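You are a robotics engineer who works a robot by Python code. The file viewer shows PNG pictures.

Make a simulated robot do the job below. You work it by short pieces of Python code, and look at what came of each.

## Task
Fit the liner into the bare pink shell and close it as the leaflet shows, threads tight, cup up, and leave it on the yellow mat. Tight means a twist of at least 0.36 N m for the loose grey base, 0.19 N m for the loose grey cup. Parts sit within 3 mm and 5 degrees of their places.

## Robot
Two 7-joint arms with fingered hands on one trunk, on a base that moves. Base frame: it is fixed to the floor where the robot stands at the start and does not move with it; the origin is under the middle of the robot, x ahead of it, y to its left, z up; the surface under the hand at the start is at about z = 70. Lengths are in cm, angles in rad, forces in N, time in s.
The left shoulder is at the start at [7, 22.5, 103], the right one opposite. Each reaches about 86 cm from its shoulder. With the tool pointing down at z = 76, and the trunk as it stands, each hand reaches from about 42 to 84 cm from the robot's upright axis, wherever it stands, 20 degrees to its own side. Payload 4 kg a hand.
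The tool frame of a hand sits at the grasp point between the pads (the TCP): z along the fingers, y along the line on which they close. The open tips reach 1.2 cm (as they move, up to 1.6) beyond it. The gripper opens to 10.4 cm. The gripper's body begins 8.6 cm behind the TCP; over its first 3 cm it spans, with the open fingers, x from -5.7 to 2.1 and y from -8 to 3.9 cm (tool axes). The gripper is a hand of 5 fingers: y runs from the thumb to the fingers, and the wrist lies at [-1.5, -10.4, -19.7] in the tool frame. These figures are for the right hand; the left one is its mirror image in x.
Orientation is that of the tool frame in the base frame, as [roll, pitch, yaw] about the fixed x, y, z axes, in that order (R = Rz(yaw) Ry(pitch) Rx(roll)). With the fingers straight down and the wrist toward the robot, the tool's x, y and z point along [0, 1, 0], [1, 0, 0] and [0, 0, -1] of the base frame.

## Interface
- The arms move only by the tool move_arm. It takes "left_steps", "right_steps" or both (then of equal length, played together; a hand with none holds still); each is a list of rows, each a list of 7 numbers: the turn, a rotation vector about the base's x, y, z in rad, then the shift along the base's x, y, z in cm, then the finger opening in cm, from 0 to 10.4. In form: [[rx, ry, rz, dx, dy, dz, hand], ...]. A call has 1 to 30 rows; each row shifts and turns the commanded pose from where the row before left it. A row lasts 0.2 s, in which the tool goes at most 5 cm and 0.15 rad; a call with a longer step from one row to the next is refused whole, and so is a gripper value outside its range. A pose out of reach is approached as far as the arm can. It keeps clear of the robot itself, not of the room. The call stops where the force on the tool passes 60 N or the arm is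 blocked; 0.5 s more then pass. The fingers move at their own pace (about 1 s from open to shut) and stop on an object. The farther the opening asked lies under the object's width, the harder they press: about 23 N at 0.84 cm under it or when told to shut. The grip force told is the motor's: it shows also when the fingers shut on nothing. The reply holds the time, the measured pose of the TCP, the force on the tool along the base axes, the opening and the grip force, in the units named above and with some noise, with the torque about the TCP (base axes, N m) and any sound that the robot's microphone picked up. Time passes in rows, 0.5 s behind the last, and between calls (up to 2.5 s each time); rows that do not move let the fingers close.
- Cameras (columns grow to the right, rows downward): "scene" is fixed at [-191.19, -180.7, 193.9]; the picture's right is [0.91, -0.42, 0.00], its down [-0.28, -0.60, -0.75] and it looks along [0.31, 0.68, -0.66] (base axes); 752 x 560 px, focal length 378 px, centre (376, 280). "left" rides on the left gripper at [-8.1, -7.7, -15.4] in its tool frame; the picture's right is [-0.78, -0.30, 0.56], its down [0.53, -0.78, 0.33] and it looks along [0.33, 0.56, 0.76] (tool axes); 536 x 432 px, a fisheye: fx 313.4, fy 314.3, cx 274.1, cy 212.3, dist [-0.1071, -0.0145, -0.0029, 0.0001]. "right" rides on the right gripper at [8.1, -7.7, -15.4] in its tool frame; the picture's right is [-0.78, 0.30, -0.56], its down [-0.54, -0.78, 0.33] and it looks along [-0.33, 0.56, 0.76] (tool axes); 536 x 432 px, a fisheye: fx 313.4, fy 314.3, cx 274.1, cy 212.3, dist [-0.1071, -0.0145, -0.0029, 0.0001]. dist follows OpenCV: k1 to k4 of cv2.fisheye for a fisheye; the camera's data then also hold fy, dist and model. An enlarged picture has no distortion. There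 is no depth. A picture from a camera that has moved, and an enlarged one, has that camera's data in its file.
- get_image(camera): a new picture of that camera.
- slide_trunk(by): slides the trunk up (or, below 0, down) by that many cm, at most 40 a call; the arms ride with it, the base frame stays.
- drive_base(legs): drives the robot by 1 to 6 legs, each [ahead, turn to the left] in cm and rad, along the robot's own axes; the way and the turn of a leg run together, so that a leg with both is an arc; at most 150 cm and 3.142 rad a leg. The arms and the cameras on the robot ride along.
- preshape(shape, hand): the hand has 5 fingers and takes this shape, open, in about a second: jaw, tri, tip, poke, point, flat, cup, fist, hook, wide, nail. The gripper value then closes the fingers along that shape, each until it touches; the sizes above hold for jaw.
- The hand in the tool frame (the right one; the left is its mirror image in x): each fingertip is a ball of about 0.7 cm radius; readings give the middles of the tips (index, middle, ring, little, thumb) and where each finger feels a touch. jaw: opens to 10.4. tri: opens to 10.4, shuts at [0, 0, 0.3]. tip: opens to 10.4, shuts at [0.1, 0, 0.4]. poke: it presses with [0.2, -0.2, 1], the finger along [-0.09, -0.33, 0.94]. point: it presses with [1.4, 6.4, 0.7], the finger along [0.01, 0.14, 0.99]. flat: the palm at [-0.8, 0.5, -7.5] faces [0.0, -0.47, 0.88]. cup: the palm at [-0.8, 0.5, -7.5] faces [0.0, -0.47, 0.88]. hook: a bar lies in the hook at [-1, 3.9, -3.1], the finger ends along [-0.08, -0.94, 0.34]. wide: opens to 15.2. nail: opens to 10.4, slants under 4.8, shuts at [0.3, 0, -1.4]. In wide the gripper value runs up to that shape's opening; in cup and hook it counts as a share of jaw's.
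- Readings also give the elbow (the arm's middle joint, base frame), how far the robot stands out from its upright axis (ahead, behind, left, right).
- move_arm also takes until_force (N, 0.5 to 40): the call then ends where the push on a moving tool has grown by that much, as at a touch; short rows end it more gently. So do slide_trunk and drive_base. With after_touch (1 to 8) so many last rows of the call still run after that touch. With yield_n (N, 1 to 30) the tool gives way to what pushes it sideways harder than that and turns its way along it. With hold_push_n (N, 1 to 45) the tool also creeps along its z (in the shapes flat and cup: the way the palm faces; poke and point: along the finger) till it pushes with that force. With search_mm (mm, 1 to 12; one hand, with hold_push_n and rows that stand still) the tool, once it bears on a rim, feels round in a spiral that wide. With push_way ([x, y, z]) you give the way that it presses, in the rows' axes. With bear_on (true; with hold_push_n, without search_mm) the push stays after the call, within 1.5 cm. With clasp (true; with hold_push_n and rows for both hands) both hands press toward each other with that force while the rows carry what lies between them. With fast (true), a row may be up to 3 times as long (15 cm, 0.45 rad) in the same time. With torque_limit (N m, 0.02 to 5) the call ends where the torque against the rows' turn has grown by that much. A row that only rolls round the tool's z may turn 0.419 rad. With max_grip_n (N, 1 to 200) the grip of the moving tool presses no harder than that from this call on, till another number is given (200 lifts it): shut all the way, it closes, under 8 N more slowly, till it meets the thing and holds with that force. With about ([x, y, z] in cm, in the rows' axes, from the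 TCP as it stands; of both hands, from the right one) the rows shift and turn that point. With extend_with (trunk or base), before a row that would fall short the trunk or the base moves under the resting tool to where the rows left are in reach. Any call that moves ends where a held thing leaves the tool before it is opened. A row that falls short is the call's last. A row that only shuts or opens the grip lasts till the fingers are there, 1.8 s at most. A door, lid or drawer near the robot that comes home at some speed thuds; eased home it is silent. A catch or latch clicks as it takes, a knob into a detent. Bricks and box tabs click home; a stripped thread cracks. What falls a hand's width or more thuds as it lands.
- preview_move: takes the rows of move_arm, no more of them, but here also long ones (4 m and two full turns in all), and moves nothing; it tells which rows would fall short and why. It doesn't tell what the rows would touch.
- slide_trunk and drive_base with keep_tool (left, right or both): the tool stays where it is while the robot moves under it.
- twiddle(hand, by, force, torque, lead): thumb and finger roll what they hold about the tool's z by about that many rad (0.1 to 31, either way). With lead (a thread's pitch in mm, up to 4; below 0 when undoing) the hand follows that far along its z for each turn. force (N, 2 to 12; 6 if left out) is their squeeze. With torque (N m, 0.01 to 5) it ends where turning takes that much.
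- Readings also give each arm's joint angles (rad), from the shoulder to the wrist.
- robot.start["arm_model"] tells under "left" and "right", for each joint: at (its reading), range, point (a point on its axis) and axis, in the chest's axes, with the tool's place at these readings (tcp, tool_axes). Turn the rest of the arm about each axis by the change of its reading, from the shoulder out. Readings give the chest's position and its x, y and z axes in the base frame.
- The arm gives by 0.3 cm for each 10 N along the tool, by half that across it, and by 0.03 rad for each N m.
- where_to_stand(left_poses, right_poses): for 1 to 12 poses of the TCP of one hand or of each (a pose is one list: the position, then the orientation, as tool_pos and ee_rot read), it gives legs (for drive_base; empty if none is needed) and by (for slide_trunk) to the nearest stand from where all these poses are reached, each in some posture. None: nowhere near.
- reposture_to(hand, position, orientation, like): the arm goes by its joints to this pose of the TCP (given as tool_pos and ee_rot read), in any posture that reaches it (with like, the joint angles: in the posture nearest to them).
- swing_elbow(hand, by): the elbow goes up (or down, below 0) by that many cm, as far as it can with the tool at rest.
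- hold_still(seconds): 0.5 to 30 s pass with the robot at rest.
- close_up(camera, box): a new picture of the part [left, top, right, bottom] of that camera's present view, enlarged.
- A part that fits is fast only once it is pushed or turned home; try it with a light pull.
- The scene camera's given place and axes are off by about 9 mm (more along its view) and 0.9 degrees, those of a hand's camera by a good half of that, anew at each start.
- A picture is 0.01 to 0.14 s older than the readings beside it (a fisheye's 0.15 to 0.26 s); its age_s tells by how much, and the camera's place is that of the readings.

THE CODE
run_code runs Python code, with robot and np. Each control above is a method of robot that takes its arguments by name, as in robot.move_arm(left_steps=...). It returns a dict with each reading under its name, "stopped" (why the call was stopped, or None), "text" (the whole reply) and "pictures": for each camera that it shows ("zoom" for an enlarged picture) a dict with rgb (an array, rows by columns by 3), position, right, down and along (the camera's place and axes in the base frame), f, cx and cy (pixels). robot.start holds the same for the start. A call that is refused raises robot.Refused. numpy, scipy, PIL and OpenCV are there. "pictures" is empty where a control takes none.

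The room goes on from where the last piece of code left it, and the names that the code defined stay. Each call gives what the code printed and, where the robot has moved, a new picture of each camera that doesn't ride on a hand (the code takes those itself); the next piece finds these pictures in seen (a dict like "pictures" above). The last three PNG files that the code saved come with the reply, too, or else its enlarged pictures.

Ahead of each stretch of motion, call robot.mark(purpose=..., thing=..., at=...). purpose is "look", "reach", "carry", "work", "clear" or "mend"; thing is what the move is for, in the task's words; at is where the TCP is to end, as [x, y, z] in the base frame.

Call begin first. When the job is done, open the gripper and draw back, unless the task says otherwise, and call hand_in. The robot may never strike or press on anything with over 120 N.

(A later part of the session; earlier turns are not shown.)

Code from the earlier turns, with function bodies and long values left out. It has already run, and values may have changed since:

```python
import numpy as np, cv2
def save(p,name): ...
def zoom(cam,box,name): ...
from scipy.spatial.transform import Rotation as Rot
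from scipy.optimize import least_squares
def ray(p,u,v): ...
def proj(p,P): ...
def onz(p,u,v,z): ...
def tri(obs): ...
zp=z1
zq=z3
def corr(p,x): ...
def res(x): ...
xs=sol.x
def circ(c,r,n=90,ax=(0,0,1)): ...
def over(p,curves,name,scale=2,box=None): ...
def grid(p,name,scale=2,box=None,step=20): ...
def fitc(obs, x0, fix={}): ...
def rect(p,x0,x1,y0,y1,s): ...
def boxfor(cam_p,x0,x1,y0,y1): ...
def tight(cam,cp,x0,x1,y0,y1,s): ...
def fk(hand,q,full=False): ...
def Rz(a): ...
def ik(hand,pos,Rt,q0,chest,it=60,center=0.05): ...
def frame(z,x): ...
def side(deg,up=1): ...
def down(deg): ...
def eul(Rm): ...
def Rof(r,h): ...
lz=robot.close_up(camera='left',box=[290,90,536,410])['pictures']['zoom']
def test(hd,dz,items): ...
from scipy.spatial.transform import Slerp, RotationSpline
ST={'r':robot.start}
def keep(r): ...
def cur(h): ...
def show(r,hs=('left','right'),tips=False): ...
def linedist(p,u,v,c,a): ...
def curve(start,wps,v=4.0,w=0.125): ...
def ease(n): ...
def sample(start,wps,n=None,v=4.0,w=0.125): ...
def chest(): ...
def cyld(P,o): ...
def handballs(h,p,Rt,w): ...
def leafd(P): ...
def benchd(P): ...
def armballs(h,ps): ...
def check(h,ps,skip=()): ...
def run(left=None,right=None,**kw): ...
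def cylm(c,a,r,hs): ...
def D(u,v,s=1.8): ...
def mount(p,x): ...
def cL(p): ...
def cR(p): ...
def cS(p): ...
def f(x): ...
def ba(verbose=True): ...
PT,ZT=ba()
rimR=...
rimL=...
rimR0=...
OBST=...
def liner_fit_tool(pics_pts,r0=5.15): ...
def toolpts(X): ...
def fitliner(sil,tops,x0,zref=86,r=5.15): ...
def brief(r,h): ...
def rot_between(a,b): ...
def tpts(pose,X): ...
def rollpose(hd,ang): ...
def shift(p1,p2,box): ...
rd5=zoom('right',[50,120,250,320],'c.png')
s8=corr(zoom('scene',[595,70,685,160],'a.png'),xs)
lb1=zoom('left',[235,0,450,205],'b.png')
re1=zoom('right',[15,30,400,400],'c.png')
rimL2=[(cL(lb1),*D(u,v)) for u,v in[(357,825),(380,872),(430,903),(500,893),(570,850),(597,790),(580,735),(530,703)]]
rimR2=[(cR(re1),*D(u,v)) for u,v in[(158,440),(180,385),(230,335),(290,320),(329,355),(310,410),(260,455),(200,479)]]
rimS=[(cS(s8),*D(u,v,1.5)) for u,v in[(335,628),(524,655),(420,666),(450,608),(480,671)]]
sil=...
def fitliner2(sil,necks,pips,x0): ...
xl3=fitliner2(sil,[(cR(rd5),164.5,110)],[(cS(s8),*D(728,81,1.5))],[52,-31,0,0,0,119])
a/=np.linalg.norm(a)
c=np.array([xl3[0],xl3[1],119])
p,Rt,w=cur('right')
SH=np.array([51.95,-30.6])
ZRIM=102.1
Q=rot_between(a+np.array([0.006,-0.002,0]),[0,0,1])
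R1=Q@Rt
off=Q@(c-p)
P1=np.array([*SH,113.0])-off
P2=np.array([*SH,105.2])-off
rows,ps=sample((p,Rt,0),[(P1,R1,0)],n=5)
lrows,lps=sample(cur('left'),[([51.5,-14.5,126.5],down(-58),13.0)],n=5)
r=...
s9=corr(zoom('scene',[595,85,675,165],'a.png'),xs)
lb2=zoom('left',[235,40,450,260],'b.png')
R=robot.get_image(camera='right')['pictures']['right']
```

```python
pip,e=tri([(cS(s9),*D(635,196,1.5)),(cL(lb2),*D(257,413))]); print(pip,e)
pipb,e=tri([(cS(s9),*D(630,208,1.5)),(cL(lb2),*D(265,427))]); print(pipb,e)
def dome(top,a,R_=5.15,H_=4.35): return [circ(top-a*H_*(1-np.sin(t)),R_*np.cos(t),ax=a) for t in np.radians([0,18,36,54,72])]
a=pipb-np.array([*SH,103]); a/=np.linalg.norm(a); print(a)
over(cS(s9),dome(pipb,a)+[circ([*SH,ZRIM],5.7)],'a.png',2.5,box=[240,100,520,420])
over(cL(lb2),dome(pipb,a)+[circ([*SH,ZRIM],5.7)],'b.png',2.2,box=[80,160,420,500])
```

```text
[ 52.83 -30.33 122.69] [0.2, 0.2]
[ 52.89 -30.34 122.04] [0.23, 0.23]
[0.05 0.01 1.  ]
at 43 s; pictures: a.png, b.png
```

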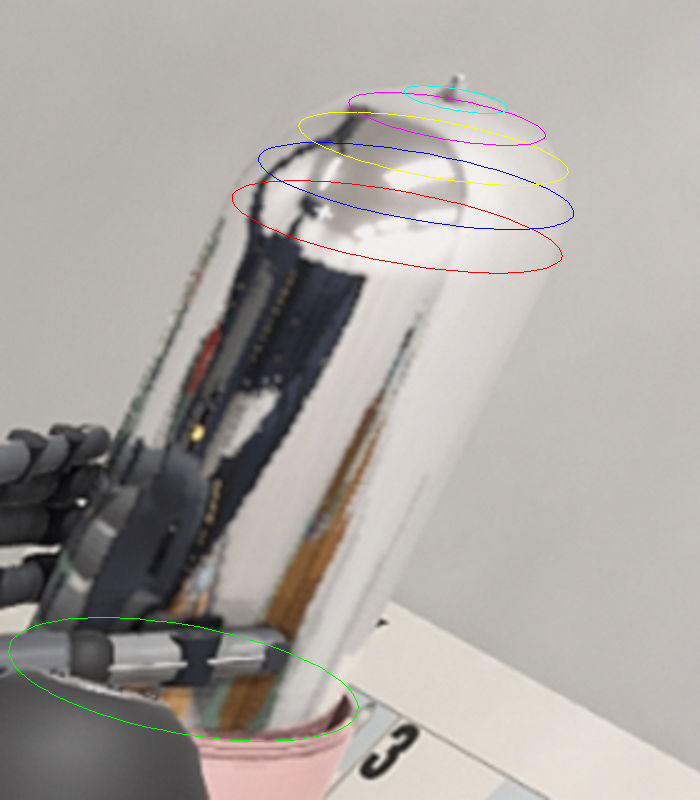

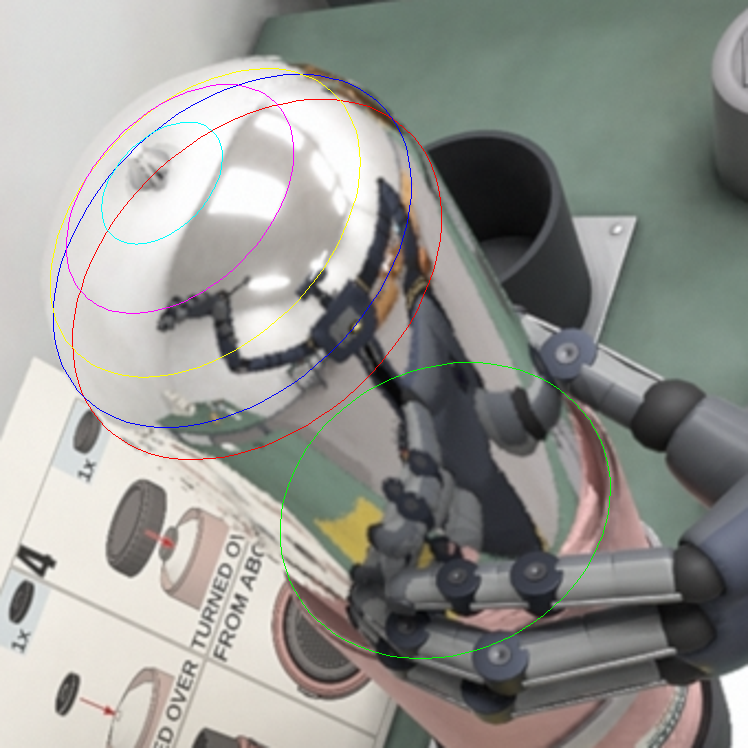

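```python
a=np.array([0.045,0.006,1]);a/=np.linalg.norm(a)
EQ=np.array([52.95,-30.45,122.1])-a*4.35
RD=rot_between([0,0,1],a)@down(-58); DOFF=np.array([0.6,-0.25,0.55])
PD=EQ-RD@DOFF
robot.mark(purpose='reach',thing='liner',at=[float(x) for x in PD])
rows,ps=sample(cur('left'),[(PD+a*7.2+[-0.2,2.5,0],RD,13.2),(PD+a*3.0,RD,13.2)],v=3.2)
check('left',ps)
r=run(left=rows); show(r,['left'])
lb3=zoom('left',[130,90,400,400],'b.png')
over(cL(lb3),dome(EQ+a*4.35,a),'b.png',1.8)
```

```text
left 7 rows; clear {} maxerr [0. 0.] q end [ 1.95 -0.03 -1.17  0.87  1.46 -1.49  0.33] elb [ 41.98   4.59 125.43]
t 44.8 stopped None
left pos [52.47, -30.99, 121.53] rot [-3.128, 0.037, 0.556] F [-0.2, 0.7, -0.8] T [-0.01, -0.01, -0.01] w 13.15 g 0.0
   q [1.95, -0.024, -1.182, 0.885, 1.464, -1.487, 0.335] elb [42.12, 4.65, 125.71]
   right_touch [[0.69, 4.43, 0.5], [-0.93, 4.43, 0.57], [-2.63, 4.22, 0.15], None, [-0.04, -5.25, 0.43]]
   left joints allow a turn about the tool's z of [0.698, -1.047]
1.30 times; it has an f, cx and cy of its own (536, 536, 3)
at 45 s; pictures: scene, b.png
```

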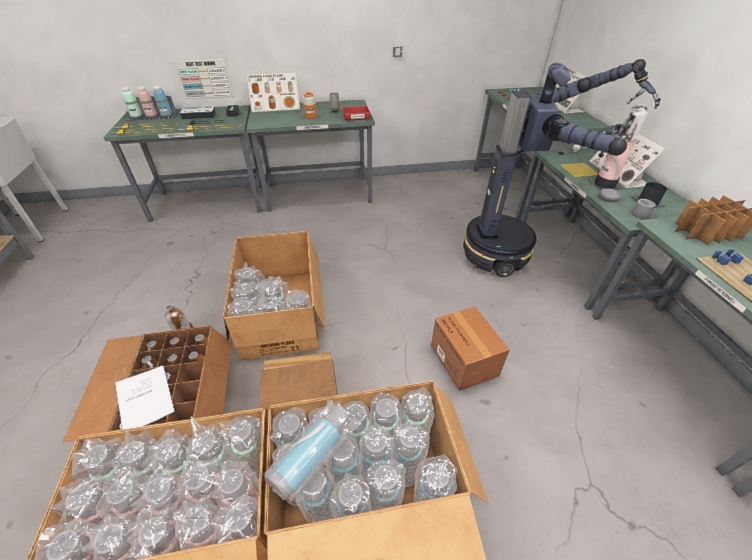

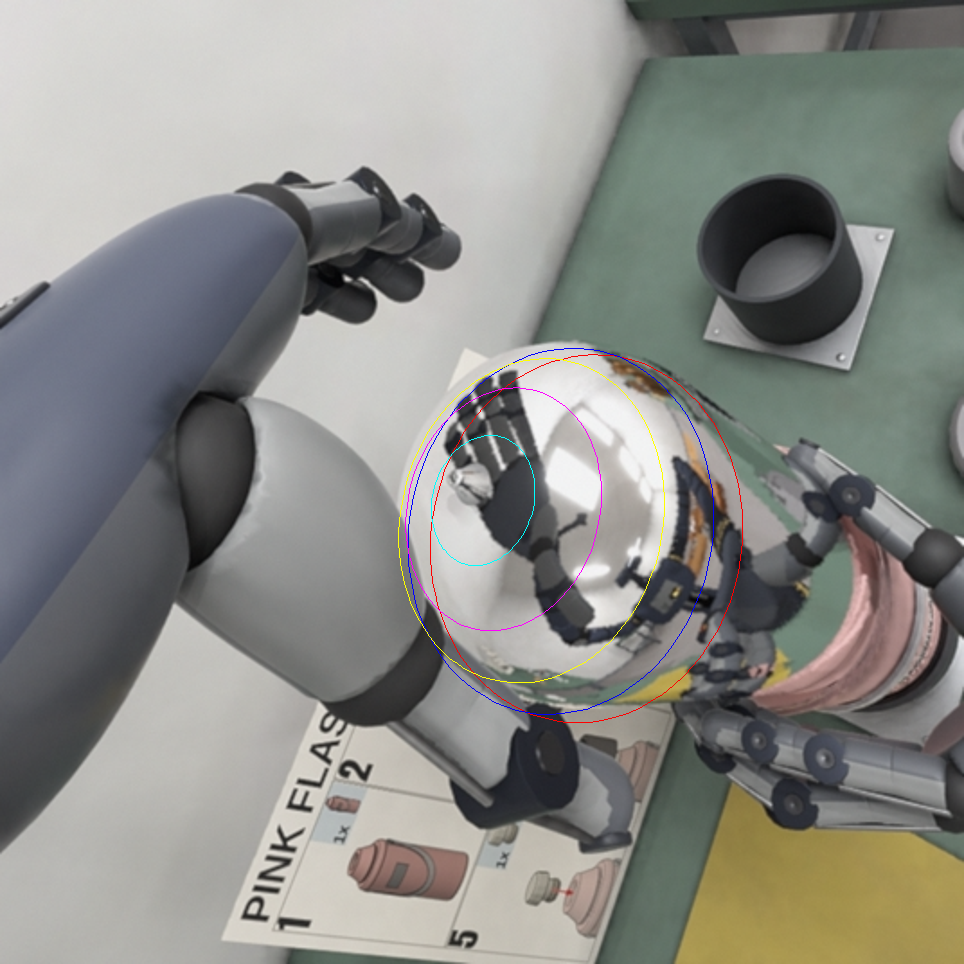

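```python
pb,e=tri([(cL(lb3),*D(471,485)),(cL(lb2),*D(265,427))]); print(pb,e)
pb2,e=tri([(cL(lb3),*D(471,485)),(cL(lb2),*D(265,427)),(cS(s9),*D(630,208,1.5))]); print(pb2,e)
EQ=pb2-a*4.4; PD=EQ-RD@DOFF; print(PD)
rows,ps=sample(cur('left'),[(PD,RD,12.4)],n=3)
r=run(left=rows,until_force=5); brief(r,'left')
if not r['stopped']:
    r=run(left=[[0]*7]*3,max_grip_n=200); brief(r,'left'); brief(r,'right')
lb4=zoom('left',[130,90,400,400],'b.png')
over(cL(lb4),dome(EQ+a*4.35,a),'b.png',1.8)
s10=corr(zoom('scene',[605,85,665,145],'a.png'),xs)
```

```text
[ 53.23 -30.73 121.92] [0.03, 0.03]
[ 52.96 -30.48 122.07] [0.27, 0.12, 0.36]
[ 52.41 -31.04 118.24]
left pos [52.55, -30.94, 118.16] F None [0.6, -0.5, 0.4] T [0.01, -0.02, 0.0] w 12.45 g 0.1 stop None
    tips [[-0.62, 6.88, -0.22], [1.14, 6.95, -0.17], [2.82, 6.86, -0.66], [4.32, 6.64, -2.6], [0.0, -6.98, -0.33]]
    touch None
left pos [52.52, -30.93, 118.21] F [-0.08, 0.4, 0.42] [-0.7, 0.3, 0.9] T [0.09, 0.01, -0.06] w 9.32 g 23.2 stop None
    tips [[-0.61, 5.18, 0.38], [1.09, 5.24, 0.36], [2.73, 4.83, -0.07], [4.28, 4.65, -1.39], [0.05, -5.67, 0.34]]
    touch [[-0.56, 4.75, 0.16], [1.13, 4.76, 0.39], [2.54, 4.43, 0.1], None, [0.01, -4.92, -0.59]]
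right pos [50.32, -29.73, 104.86] F [0.3, -0.09, -4.66] [-0.3, -0.2, -6.2] T [0.03, 0.02, 0.01] w 8.93 g 23.1 stop None
    tips [[0.67, 4.73, 0.37], [-0.99, 4.76, 0.39], [-2.72, 4.73, 0.01], [-4.32, 4.52, -1.3], [0.0, -5.55, 0.32]]
    touch [[0.66, 4.42, 0.57], [-0.96, 4.43, 0.66], [-2.71, 4.21, 0.21], None, [0.1, -5.21, 0.48]]
1.30 times; it has an f, cx and cy of its own (536, 536, 3)
9.33 times; it has an f, cx and cy of its own (560, 752, 3)
at 49 s; pictures: scene, b.png, a.png
```

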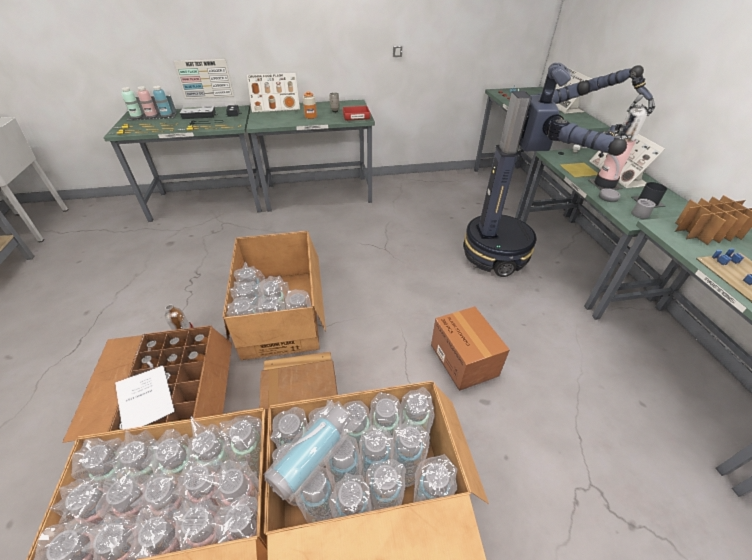

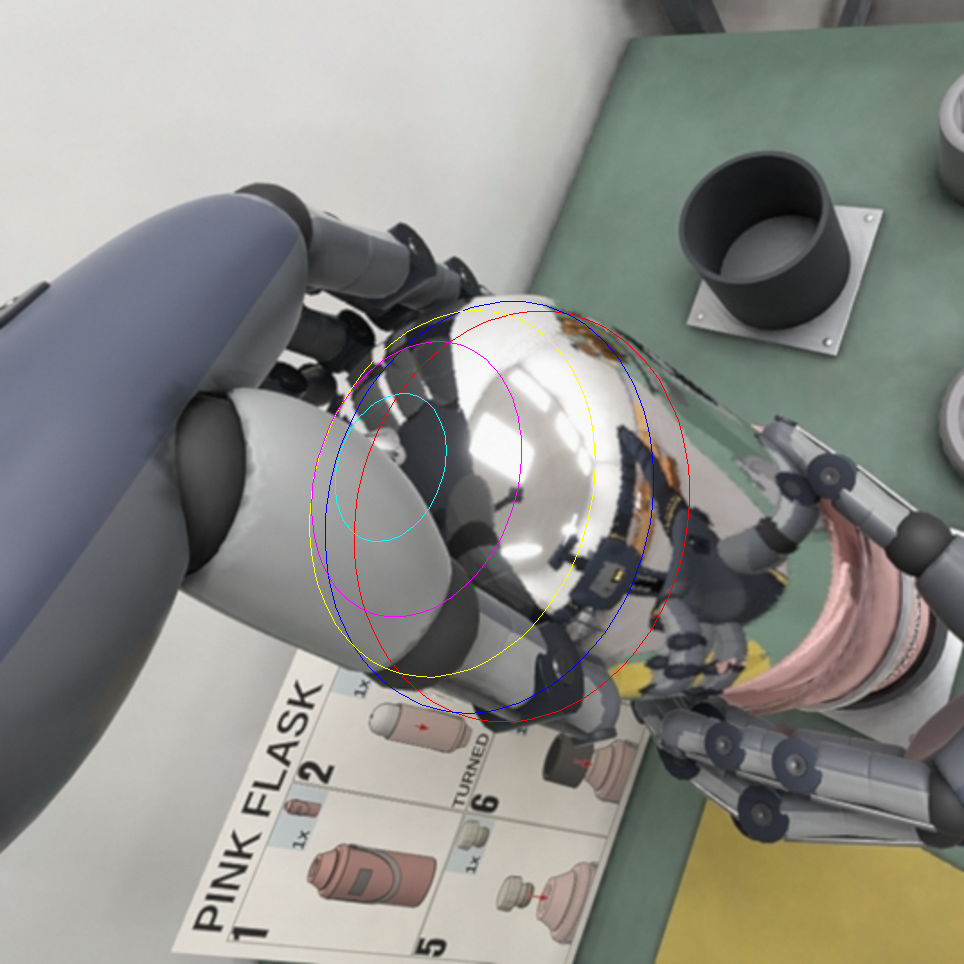

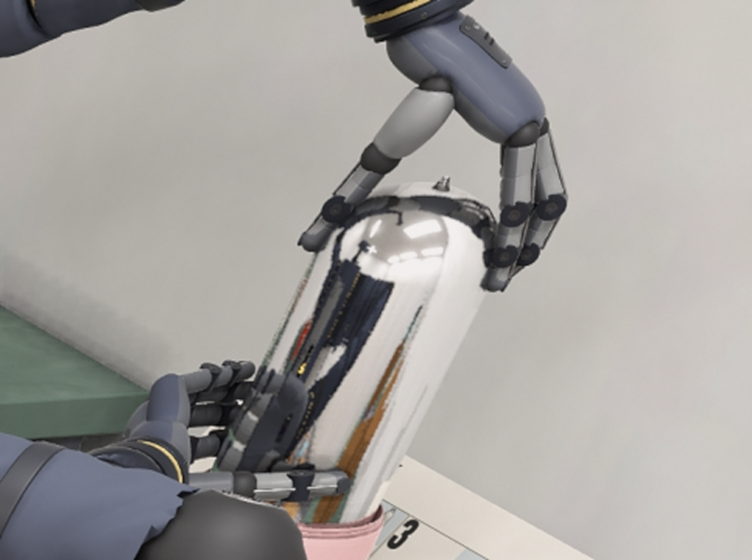

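```python
robot.mark(purpose='carry',thing='liner',at=[51.5,-31.1,103.1])
r=run(left=[[0,0,0,0,0,0.25,0]]*2+[[0]*7]*2); brief(r,'left'); brief(r,'right')
```

```text
left pos [52.45, -31.04, 118.42] F [-0.32, 1.17, -3.31] [-0.7, 0.5, -4.3] T [0.04, -0.02, -0.04] w 9.74 g 22.5 stop None
    tips [[-0.54, 5.08, 0.42], [1.09, 5.24, 0.36], [2.73, 4.83, -0.07], [4.35, 4.67, -1.32], [0.05, -5.67, 0.34]]
    touch [[-0.6, 4.7, 0.44], [1.16, 4.67, 0.46], [2.5, 4.44, 0.12], None, [-0.12, -4.92, -0.6]]
right pos [50.48, -29.69, 105.12] F [0.53, -1.06, -0.49] [0.2, -1.6, -0.9] T [0.13, 0.0, 0.04] w 8.92 g 23.2 stop None
    tips [[0.53, 4.8, 0.41], [-0.99, 4.76, 0.39], [-2.72, 4.73, 0.01], [-4.32, 4.52, -1.3], [0.0, -5.55, 0.32]]
    touch [[0.58, 4.38, 0.56], [-1.06, 4.33, 0.61], [-2.74, 4.13, 0.23], None, [0.05, -5.25, 0.44]]
at 50 s; pictures: scene
```

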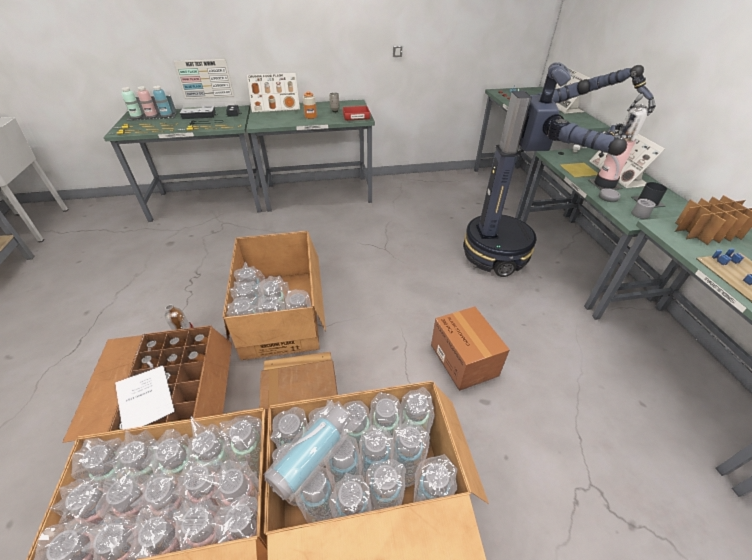

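```python
RD0=down(-58); DO=np.array([0.6,-0.15,0])
def LT(z): return np.array([*SH,z])-RD0@DO
p,Rt,w=cur('right')
robot.mark(purpose='carry',thing='liner',at=[float(x) for x in LT(103.2)])
rrows,rps=sample((p,Rt,13.0),[(p-Rt[:,2]*11+[0,0,0.8],Rt,13.0)],n=6)
rrows=[[0]*6+[12.6]]*2+rrows+[[0]*6+[13.0]]*2
lrows,lps=sample((*cur('left')[:2],0),[(LT(114.5),RD0,0),(LT(104.6),RD0,0)],n=7)
lrows=[[0]*7]*3+lrows
r=run(left=lrows,right=rrows); brief(r,'left'); brief(r,'right')
if not r['stopped'] and r['left_grasp_force']>10:
    r=run(left=[[0,0,0,0,0,-0.25,0]]*8,until_force=2.5); brief(r,'left')
s11=corr(zoom('scene',[600,105,660,165],'a.png'),xs)
lb5=zoom('left',[130,90,400,400],'b.png')
```

```text
left pos [51.66, -30.89, 110.56] F None [-0.6, 0.7, -5.1] T [0.04, -0.03, -0.03] w 9.69 g 22.9 stop None
    tips [[-0.54, 5.08, 0.42], [1.09, 5.24, 0.36], [2.71, 4.81, -0.03], [4.35, 4.67, -1.32], [0.15, -5.59, 0.34]]
    touch [[-0.62, 4.69, 0.42], [1.1, 4.66, 0.51], [2.5, 4.33, 0.13], None, [0.01, -4.9, -0.64]]
right pos [42.04, -26.7, 104.96] F None [-0.5, 0.0, 0.3] T [0.02, 0.0, -0.01] w 12.91 g 0.0 stop None
    tips [[0.58, 7.08, -0.49], [-1.04, 7.24, -0.39], [-2.69, 7.18, -0.79], [-4.27, 6.73, -2.73], [-0.03, -7.22, -0.6]]
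    touch None
left pos [51.59, -30.97, 108.51] F None [0.2, 0.4, -4.6] T [0.04, 0.02, 0.0] w 9.17 g 22.9 stop None
    tips [[-0.55, 4.97, 0.49], [1.13, 5.06, 0.36], [2.57, 4.67, 0.01], [4.35, 4.67, -1.32], [0.02, -5.66, 0.22]]
    touch [[-0.62, 4.68, 0.38], [1.13, 4.74, 0.51], [2.48, 4.28, 0.08], None, [0.01, -4.98, -0.48]]
9.33 times; it has an f, cx and cy of its own (560, 752, 3)
1.30 times; it has an f, cx and cy of its own (536, 536, 3)
at 55 s; pictures: scene, a.png, b.png
```

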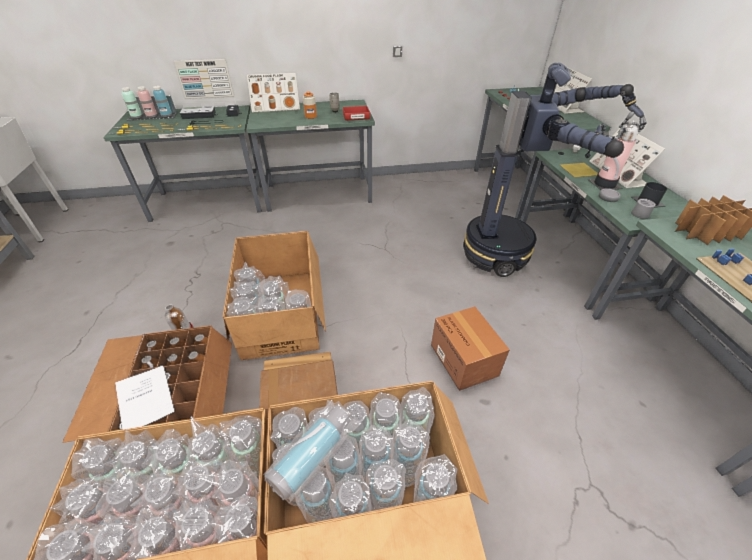

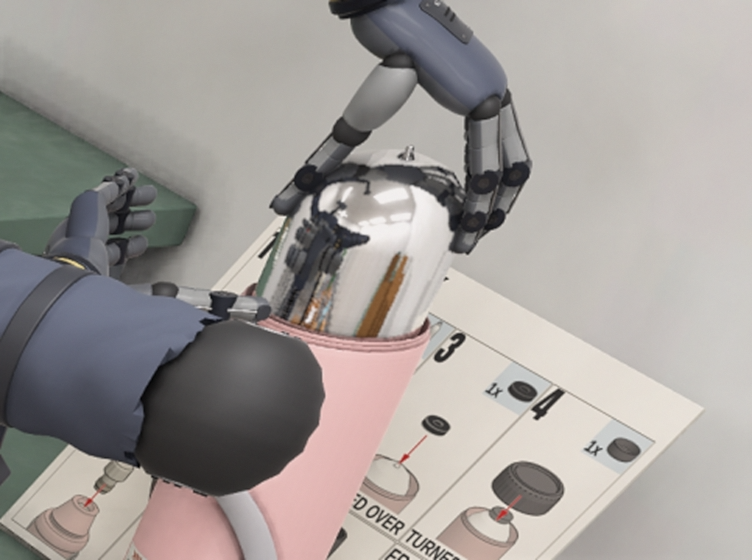

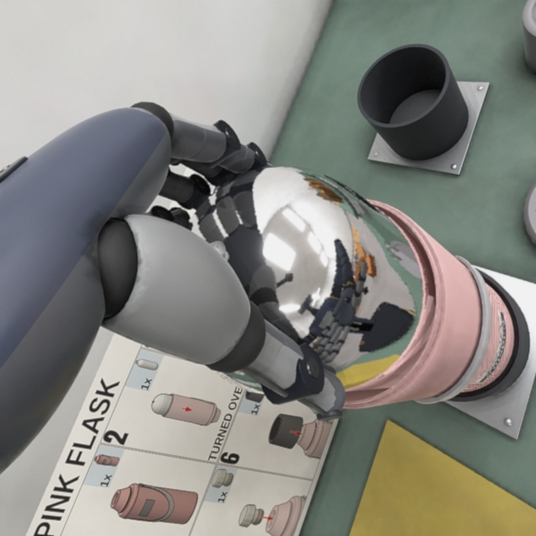

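```python
print(ST['r']['text'])
print(robot.preview_move(left_steps=[[0,0,0,0,0,-1.1,0]]*5)['text'])
print(np.array(lrows)[:,3:6].sum(0),np.array(rrows)[:,3:6].sum(0),len(lrows),len(rrows)); print(np.array(lrows))
```

```text
time: 54.8
left_tool_pos: [51.59, -30.97, 108.51]
left_ee_rot: [-3.14, 0.004, 0.562]
left_wrist_force: [0.2, 0.4, -4.6]
left_wrist_torque: [0.04, 0.02, 0.0]
left_width: 9.17
left_grasp_force: 22.9
left_shape: wide
left_fingertips: [[-0.55, 4.97, 0.49], [1.13, 5.06, 0.36], [2.57, 4.67, 0.01], [4.35, 4.67, -1.32], [0.02, -5.66, 0.22]]
left_touch: [[-0.62, 4.68, 0.38], [1.13, 4.74, 0.51], [2.48, 4.28, 0.08], -, [0.01, -4.98, -0.48]]
left_joint angles: [1.731, 0.11, -1.306, 1.285, 1.311, -1.335, 0.56]
left_elbow: [45.65, 8.13, 118.36]
right_tool_pos: [42.08, -26.68, 104.97]
right_ee_rot: [-0.416, 1.469, -0.765]
right_wrist_force: [-0.2, 0.3, -0.2]
right_wrist_torque: [0.03, 0.01, -0.01]
right_width: 12.91
right_grasp_force: 0.0
right_shape: wide
right_fingertips: [[0.58, 7.08, -0.49], [-1.04, 7.24, -0.39], [-2.69, 7.18, -0.79], [-4.27, 6.73, -2.73], [-0.03, -7.22, -0.6]]
right_joint angles: [1.635, 1.045, -1.998, 2.512, -0.567, -0.864, 0.276]
right_elbow: [5.06, -56.12, 113.11]
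left joints allow a turn about the tool's z of: [1.222, -1.396]
trunk travel left (down, up): [-62.3, 31.7]
robot x, y, heading: [0.18, -0.03, -0.371]
stands out: [66.9, 27.0, 31.5, 57.2]
chest position: [0.03, -0.04, 112.52]
chest axes: [[0.9308, -0.3656, -0.0007], [0.3656, 0.9308, 0.0002], [0.0006, -0.0004, 1.0]]
every row is in reach
left fingertips at the last pose, as now bent (base frame): [[53.8, -35.6, 102.7], [55.2, -34.8, 102.6], [56.4, -33.6, 103.0], [57.7, -32.6, 104.3], [48.5, -26.2, 102.8]]
[ -0.93  -0.01 -13.82] [-10.31   3.71  -0.22] 10 10
[[ 0.    0.    0.    0.    0.    0.    0.  ]
 [ 0.    0.    0.    0.    0.    0.    0.  ]
 [ 0.    0.    0.    0.    0.    0.    0.  ]
 [ 0.   -0.01  0.   -0.32 -0.   -1.    0.  ]
 [ 0.   -0.02  0.   -0.53 -0.   -2.01  0.  ]
 [ 0.   -0.01  0.   -0.08 -0.   -2.54  0.  ]
 [ 0.    0.    0.    0.    0.   -2.56  0.  ]
 [ 0.    0.    0.    0.    0.   -2.58  0.  ]
 [ 0.    0.    0.    0.    0.   -2.08  0.  ]
 [ 0.    0.    0.    0.    0.   -1.05  0.  ]]
at 55 s; pictures: scene
```

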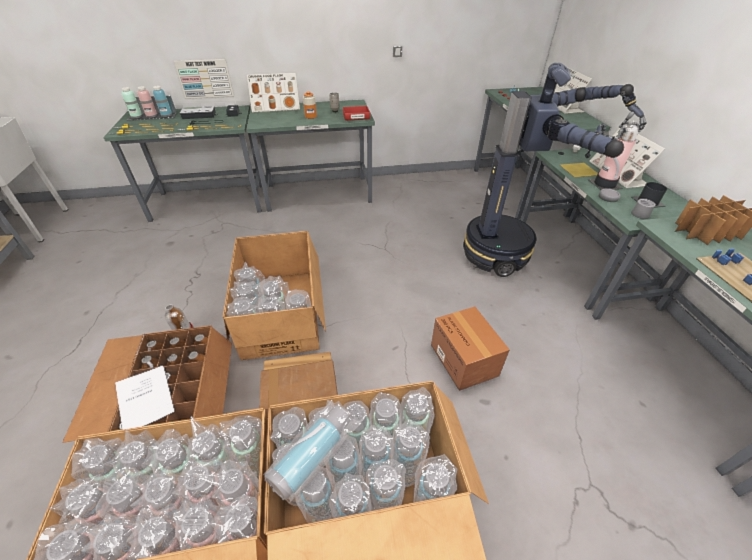

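```python
STD=set(l.split(':')[0] for l in robot.start['text'].split('\n'))|{'left_touch','right_touch','left_mean force','right_mean force',"left joints allow a turn about the tool's z of","right joints allow a turn about the tool's z of"}
def extra(r):
    for l in r['text'].split('\n'):
        if l.split(':')[0] not in STD and l.strip(): print('  >>',l)
def run(left=None,right=None,**kw):
    n=len(left or right); r=None
    for i in range(0,n,30):
        a={}
        if left: a['left_steps']=[[float(x) for x in q] for q in left[i:i+30]]
        if right: a['right_steps']=[[float(x) for x in q] for q in right[i:i+30]]
        r=keep(robot.move_arm(**a,**kw)); extra(r)
        if r['stopped'] or 'short' in r['text']: break
    return r
r=run(left=[[0,0,0,0,0,-0.5,0]]*9+[[0,0,0,0,0,-0.22,0]]*9,until_force=2.5); brief(r,'left')
s11=corr(zoom('scene',[600,110,650,160],'a.png'),xs)
lb5=zoom('left',[130,90,400,400],'b.png')
```

```text
>> stopped in row 14 (left hand): the force on the tool changed by as much as was asked; the commanded pose now lies on the row's line, as far along as the tool got
left pos [51.64, -30.98, 103.51] F None [-0.3, 0.2, -3.4] T [-0.07, -0.05, 0.02] w 9.25 g 23.0 stop stopped in row 14 (left hand): the force on the tool changed by as much as was asked; the commanded pose now lies on the row's line, as far along as the tool got
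    tips [[-0.55, 4.97, 0.49], [1.13, 5.06, 0.36], [2.79, 4.72, -0.02], [4.35, 4.67, -1.32], [0.02, -5.66, 0.22]]
    touch [[-0.54, 4.59, 0.43], [1.08, 4.67, 0.52], [2.52, 4.37, 0.1], None, [-0.04, -4.99, -0.56]]
11.20 times; it has an f, cx and cy of its own (560, 752, 3)
1.30 times; it has an f, cx and cy of its own (536, 536, 3)
at 58 s; pictures: scene, a.png, b.png
```

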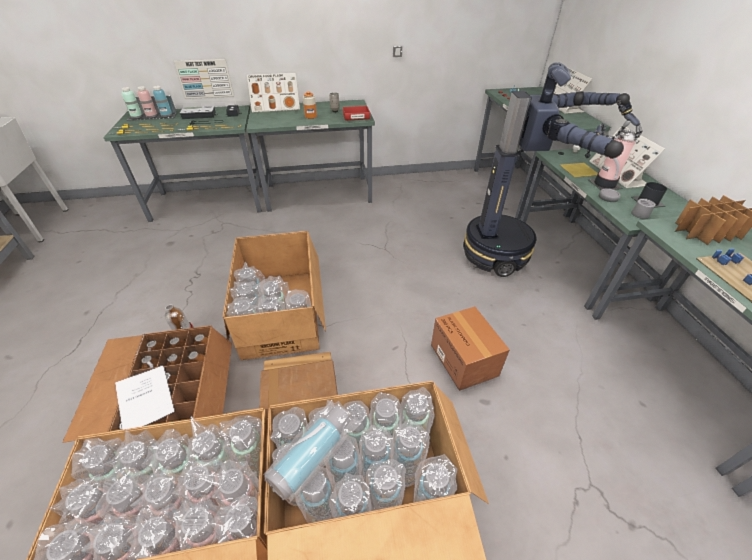

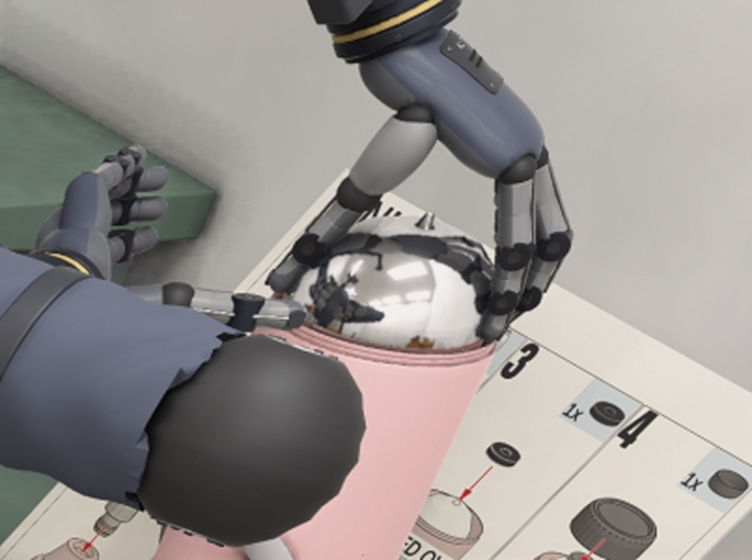

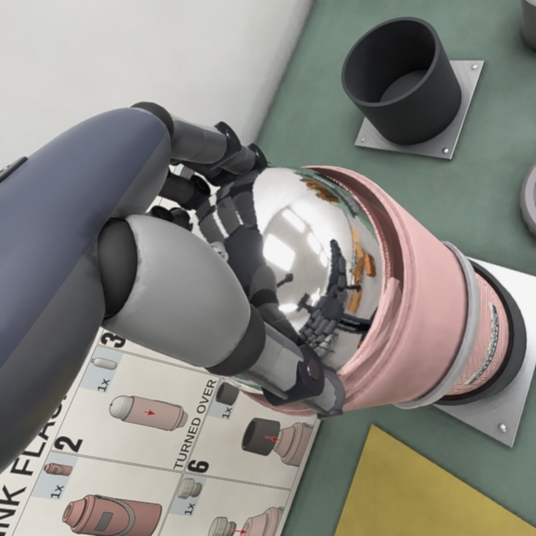

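```python
for g in (5,3.6,2.8,2.2,1.6,1.0):
    r=run(left=[[0]*7]*3,max_grip_n=g); print('cap',g,'t',r['time']); brief(r,'left')
    F=r.get('left_mean force',r['left_wrist_force'])
    if r['stopped'] or r.get('left_touch') is None or r['left_width']<8.3: break
s12=corr(zoom('scene',[600,110,650,160],'a.png'),xs)
lb6=zoom('left',[130,90,400,400],'b.png')
```

```text
cap 5 t 59.3
left pos [51.59, -30.97, 103.49] F [0.13, -0.04, -2.73] [0.0, 0.5, -1.2] T [-0.03, 0.01, 0.0] w 9.17 g 5.0 stop None
    tips [[-0.55, 4.97, 0.49], [1.13, 5.06, 0.36], [2.72, 4.76, 0.02], [4.35, 4.67, -1.32], [0.01, -5.72, 0.22]]
    touch [[-0.6, 4.46, 0.43], [1.14, 4.49, 0.33], None, None, [-0.16, -4.31, -1.53]]
  >> stopped in row 2 (left hand): the held thing left the tool; the commanded pose is now the measured one
cap 3.6 t 60.0
left pos [51.64, -31.03, 103.56] F [0.35, -0.66, 0.05] [0.6, -0.5, 0.0] T [-0.01, -0.01, -0.02] w 7.57 g 0.1 stop stopped in row 2 (left hand): the held thing left the tool; the commanded pose is now the measured one
    tips [[-0.55, 4.29, 0.44], [1.09, 4.28, 0.37], [2.77, 4.02, 0.02], [4.28, 3.73, -1.19], [0.05, -5.02, 0.33]]
    touch None
11.20 times; it has an f, cx and cy of its own (560, 752, 3)
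1.30 times; it has an f, cx and cy of its own (536, 536, 3)
at 60 s; pictures: scene, a.png, b.png
```

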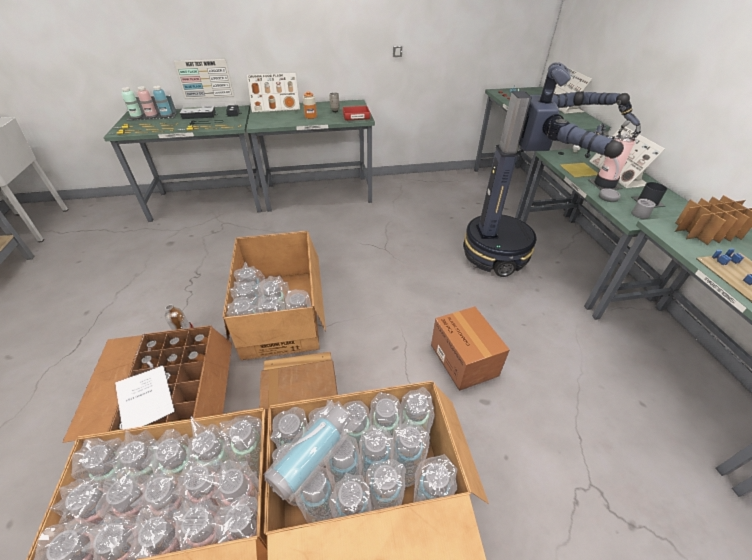

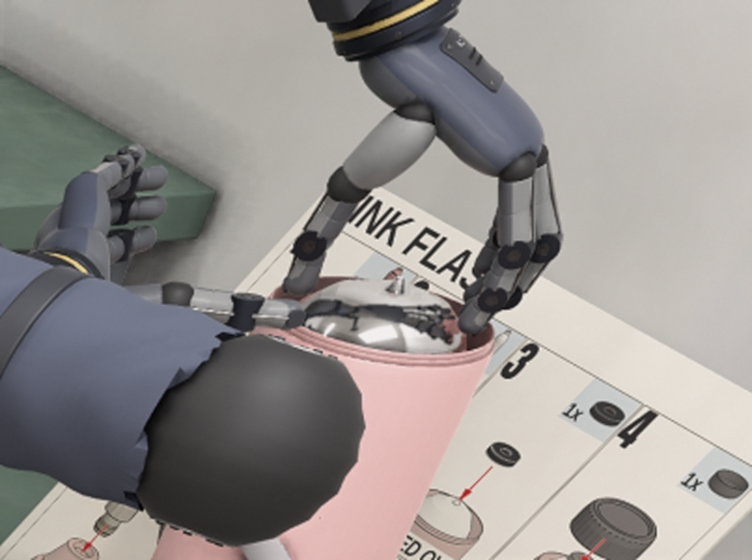

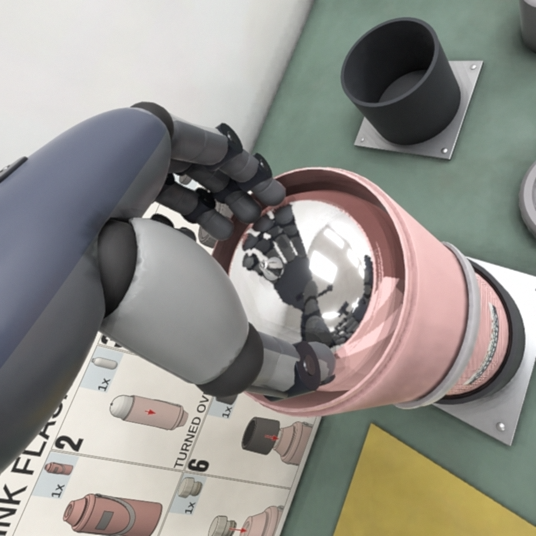

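```python
lb7=zoom('left',[225,190,350,330],'b.png'); grid(lb7,'b.png',1.8,step=40)
s13=corr(zoom('scene',[612,125,642,150],'a.png'),xs); grid(s13,'a.png',1.3,step=40)
grid(lb6,'c.png',1.8,step=40)
```

```text
3.52 times; it has an f, cx and cy of its own (536, 536, 3)
16.00 times; it has an f, cx and cy of its own (560, 752, 3)
at 60 s; pictures: b.png, a.png, c.png
```

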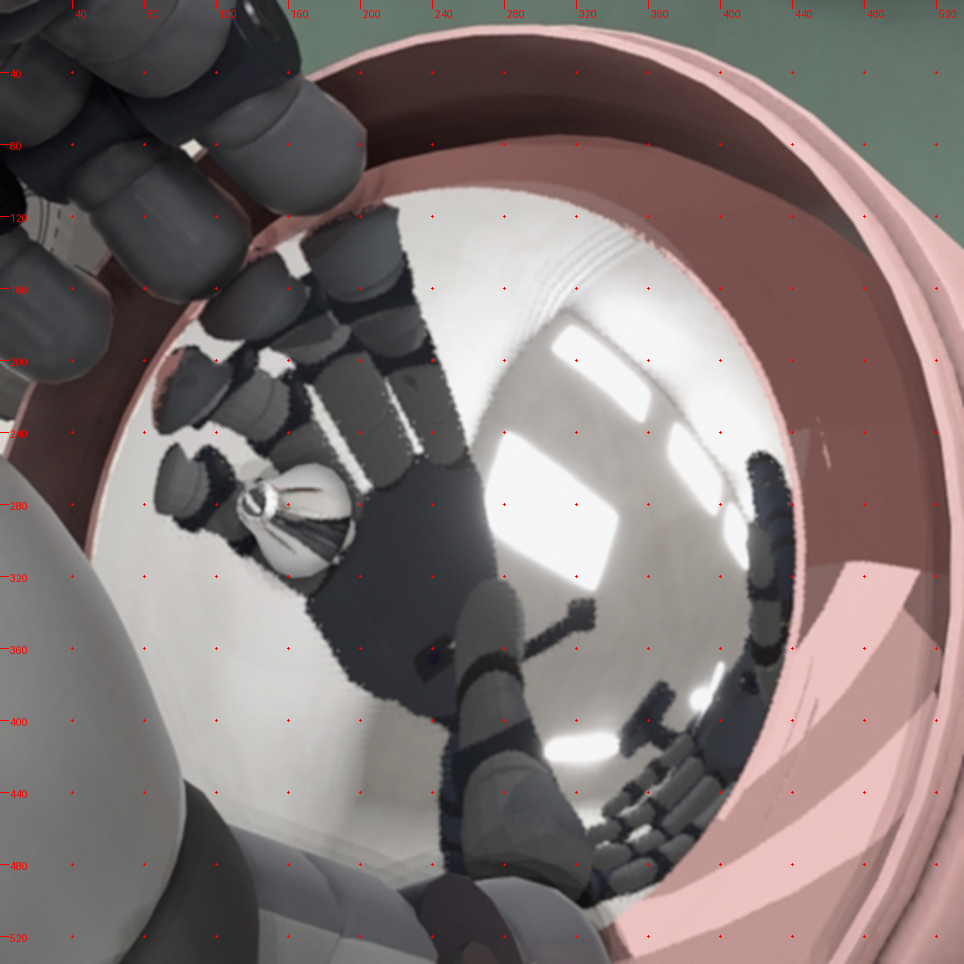

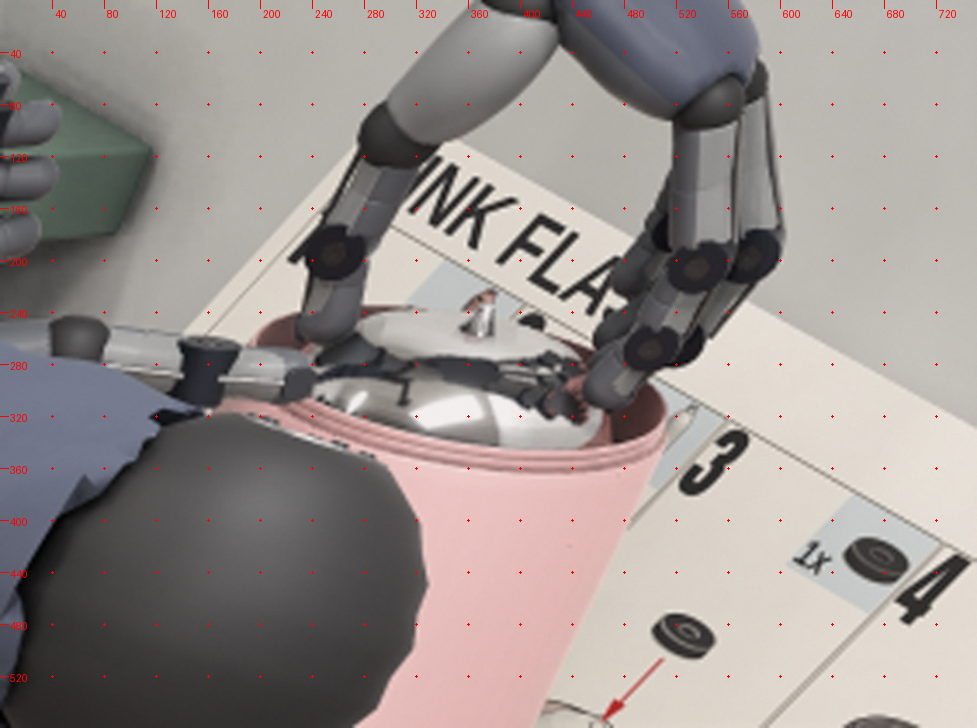

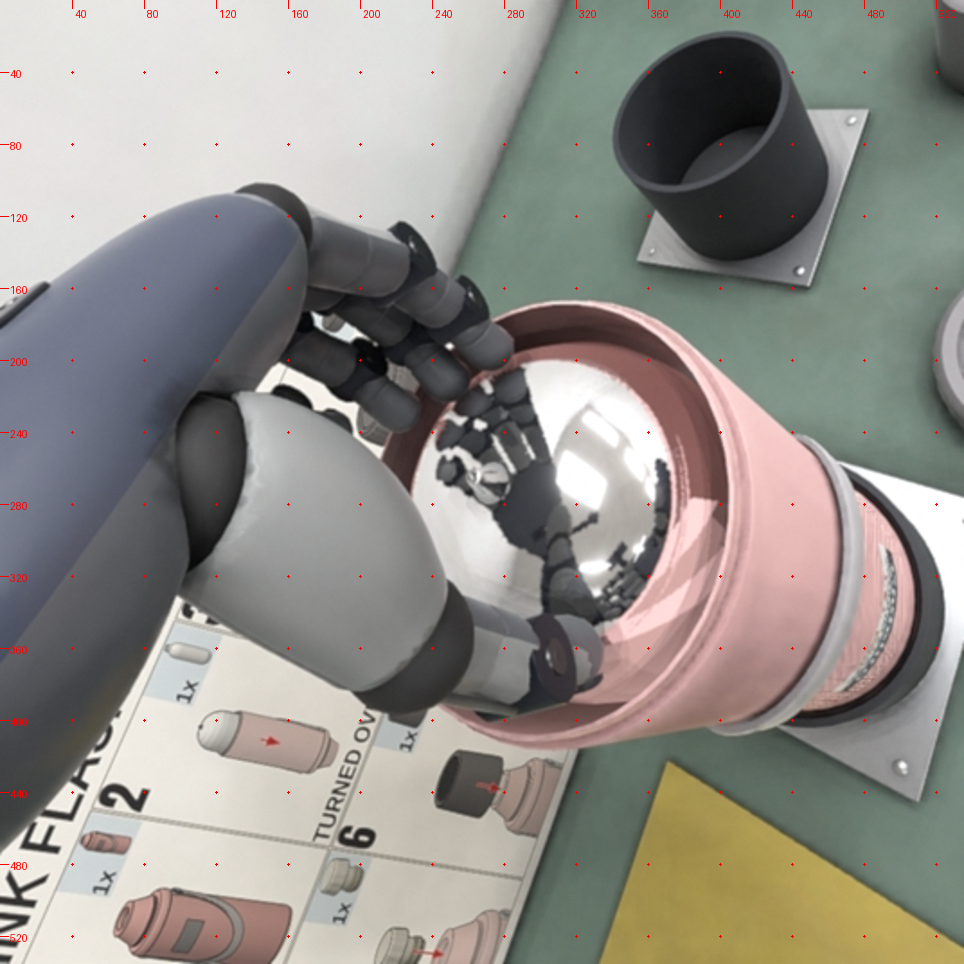

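```python
rimL3=[(cL(lb6),*D(u,v)) for u,v in[(381,462),(410,395),(510,315),(570,304),(640,322),(700,385),(728,470),(722,570),(680,660),(610,720),(540,735),(480,724)]]
rimS3=[(cS(s13),*D(u,v,1.3)) for u,v in[(254,345),(290,312),(380,305),(667,412),(630,443),(540,451),(430,440),(330,410)]]
xr,e=fitc(rimL3+rimS3,[52,-31,102,5.7]); print('rim',xr,e)
xr2,e=fitc(rimL3,[52,-31,102,5.7],{2:102.35}); print('rim L only',xr2,e)
pb,e=tri([(cL(lb7),*D(303,520)),(cS(s13),*D(478,328,1.3))]); print('pip base',pb,e, pb-xr[:3])
pt,e=tri([(cL(lb7),*D(257,502)),(cS(s13),*D(486,295,1.3))]); print('pip top',pt,e, pt-xr[:3])
for h in (1.3,1.5,1.7): print(h,onz(cL(lb7),*D(303,520),102.35+h)[:2]-xr2[:2])
```

```text
rim [ 52.04 -30.62 101.96   5.74] [ 0.09  0.22  0.09  0.07  0.06 -0.05 -0.09 -0.09 -0.07 -0.08 -0.17 -0.17
  0.13  0.18  0.03 -0.26 -0.22 -0.13  0.2   0.27]
rim L only [ 51.87 -30.68 102.35   5.61] [-0.01  0.09 -0.04 -0.02  0.01 -0.03 -0.02  0.02  0.06  0.06 -0.04 -0.07]
pip base [ 51.81 -30.67 103.64] [0.24, 0.24] [-0.24 -0.05  1.68]
pip top [ 51.53 -30.65 104.69] [0.25, 0.25] [-0.52 -0.03  2.72]
1.3 [ 0.16 -0.15]
1.5 [ 0.01 -0.13]
1.7 [-0.14 -0.1 ]
at 60 s; pictures: none, as the robot has not moved
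```

```python
SH=np.array([51.9,-30.7]); ZRIM=102.3; OBST['shell']=(SH,6.3,69,103.8); OBST['holder']=(SH,7.0,69,76.6)
cb=tri([(cL(L0),263,86) for L0 in [mount(lz,np.zeros(6))][:0]]+[(cL(lz),137,68),(cR(zq),489,317)]); print('lbench far corner',cb)
zb_=cb[0][2]; print(onz(cL(lz),157,290,zb_))
padc=PT['pad']; print(padc,[np.linalg.norm(onz(cL(zp),u,v,70.5)[:2]-onz(cL(zp),288,408,70.5)[:2]) for u,v in[(233,408),(345,408),(285,352),(292,464),(269,408),(307,408)]])
LB0=onz(cL(lz),157,290,zb_)[:2]; LBU=(cb[0][:2]-LB0); LBU/=np.linalg.norm(LBU); LBZ=zb_
def benchd(P):
    u=np.array([0.967,-0.255]); n=np.array([0.255,0.967])
    def box(d1,d2,dz): D_=np.stack([d1,d2,dz],1); return np.where((D_>0).any(1),np.linalg.norm(np.maximum(D_,0),axis=1),D_.max(1))
    q=P[:,:2]-LB0; dl=box(-(q@np.array([-LBU[1],LBU[0]])),-(q@LBU),P[:,2]-LBZ)
    q=P[:,:2]-[17.5,-78.0]; dr=box(q@n,-(q@u),P[:,2]-78)
    q=P[:,:2]-[42.2,11.6]; dt=box(-(q@u),-(q@u),P[:,2]-ZT)
    return {'lbench':dl,'rbench':dr,'table':dt}
pl,Rl,wl=cur('left'); pr,Rr_,wr=cur('right')
HP=np.array([61.3,19.6,78.0])
lw=[(pl+[0,0.5,4.5],Rl,8),([54,-16,108],down(-40),8),([59.5,11,94],down(0),8),(HP,down(15),8)]
lrows,lps=sample((pl,Rl,wl),lw,v=4.0)
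HB=np.array([38.3,-45,99.0])
mid=Slerp([0,1],Rot.from_matrix([Rr_,down(15)]))(0.35).as_matrix()
rrows,rps=sample((pr,Rr_,wr),[([39.5,-32,106.5],mid,13.5),(HB,down(15),14.5)],n=len(lrows))
print(np.linalg.norm(np.array(rrows)[:,:3],axis=1).max())
ol=check('left',lps); orr=check('right',rps)
def pair(ol,orr): return [round(float((np.linalg.norm(a[0][:,None]-b[0][None],axis=2)-a[1][:,None]-b[1][None]).min()),1) for a,b in zip(ol,orr)]
print(pair(ol,orr)); print([round(o[2][3],2) for o in orr])
print(robot.preview_move(left_steps=lrows,right_steps=rrows)['text'])
```

```text
lbench far corner (array([103.47,  17.75,  85.21]), [0.42, 0.42])
[48.23 32.62 85.21]
[61.49 19.89 70.37] [np.float64(2.2384263700505387), np.float64(2.205277229012509), np.float64(2.2143404336630153), np.float64(2.1419233199790293), np.float64(0.7605762597277288), np.float64(0.7476172322664308)]
0.10219948992151637
left 20 rows; clear {'shell': (-1.1, 0, 4), 'lbench': (2.0, 20, 7), 'table': (7.3, 20, 0)} maxerr [0. 0.] q end [ 0.92  1.27 -1.31  1.95  0.59 -1.22  1.54] elb [ 34.98  43.66 106.26]
right 20 rows; clear {'shell': (1.1, 14, 3)} maxerr [3.99 0.09] q end [ 1.29  1.2  -1.04  1.91  1.53 -1.21  0.05] elb [ -0.33 -56.41 110.05]
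[6.2, 6.4, 5.7, 3.9, 4.0, 7.2, 8.7, 11.0, 13.8, 16.5, 19.2, 22.2, 25.6, 29.0, 32.3, 35.7, 39.1, 42.4, 45.7, 48.3, 49.5]
[np.float64(2.51), np.float64(2.51), np.float64(2.51), np.float64(2.51), np.float64(2.51), np.float64(2.51), np.float64(2.51), np.float64(2.51), np.float64(2.51), np.float64(2.51), np.float64(2.48), np.float64(2.44), np.float64(2.39), np.float64(2.34), np.float64(2.28), np.float64(2.22), np.float64(2.15), np.float64(2.09), np.float64(2.01), np.float64(1.95), np.float64(1.91)]
right hand would fall short: row 1, 2, 3, 4, 5, 6, 7, 8, 10 (row 1: joint 4 at its end (1 is at the shoulder); short by 0.4 cm and 0.035 rad; another posture of the arm reaches the last pose; with extend_with the robot looks for a place from which the rows are in reach)
left fingertips at the last pose, as now bent (base frame): [[64.8, 19.9, 77.6], [64.4, 21.6, 77.6], [63.8, 23.2, 78.0], [63.1, 24.5, 79.2], [57.2, 18.5, 77.7]]
right fingertips at the last pose, as now bent (base frame): [[45.0, -42.7, 99.4], [45.6, -44.4, 99.3], [46.0, -45.9, 99.7], [46.0, -47.6, 101.6], [31.3, -47.1, 99.6]]
at 60 s; pictures: scene
```

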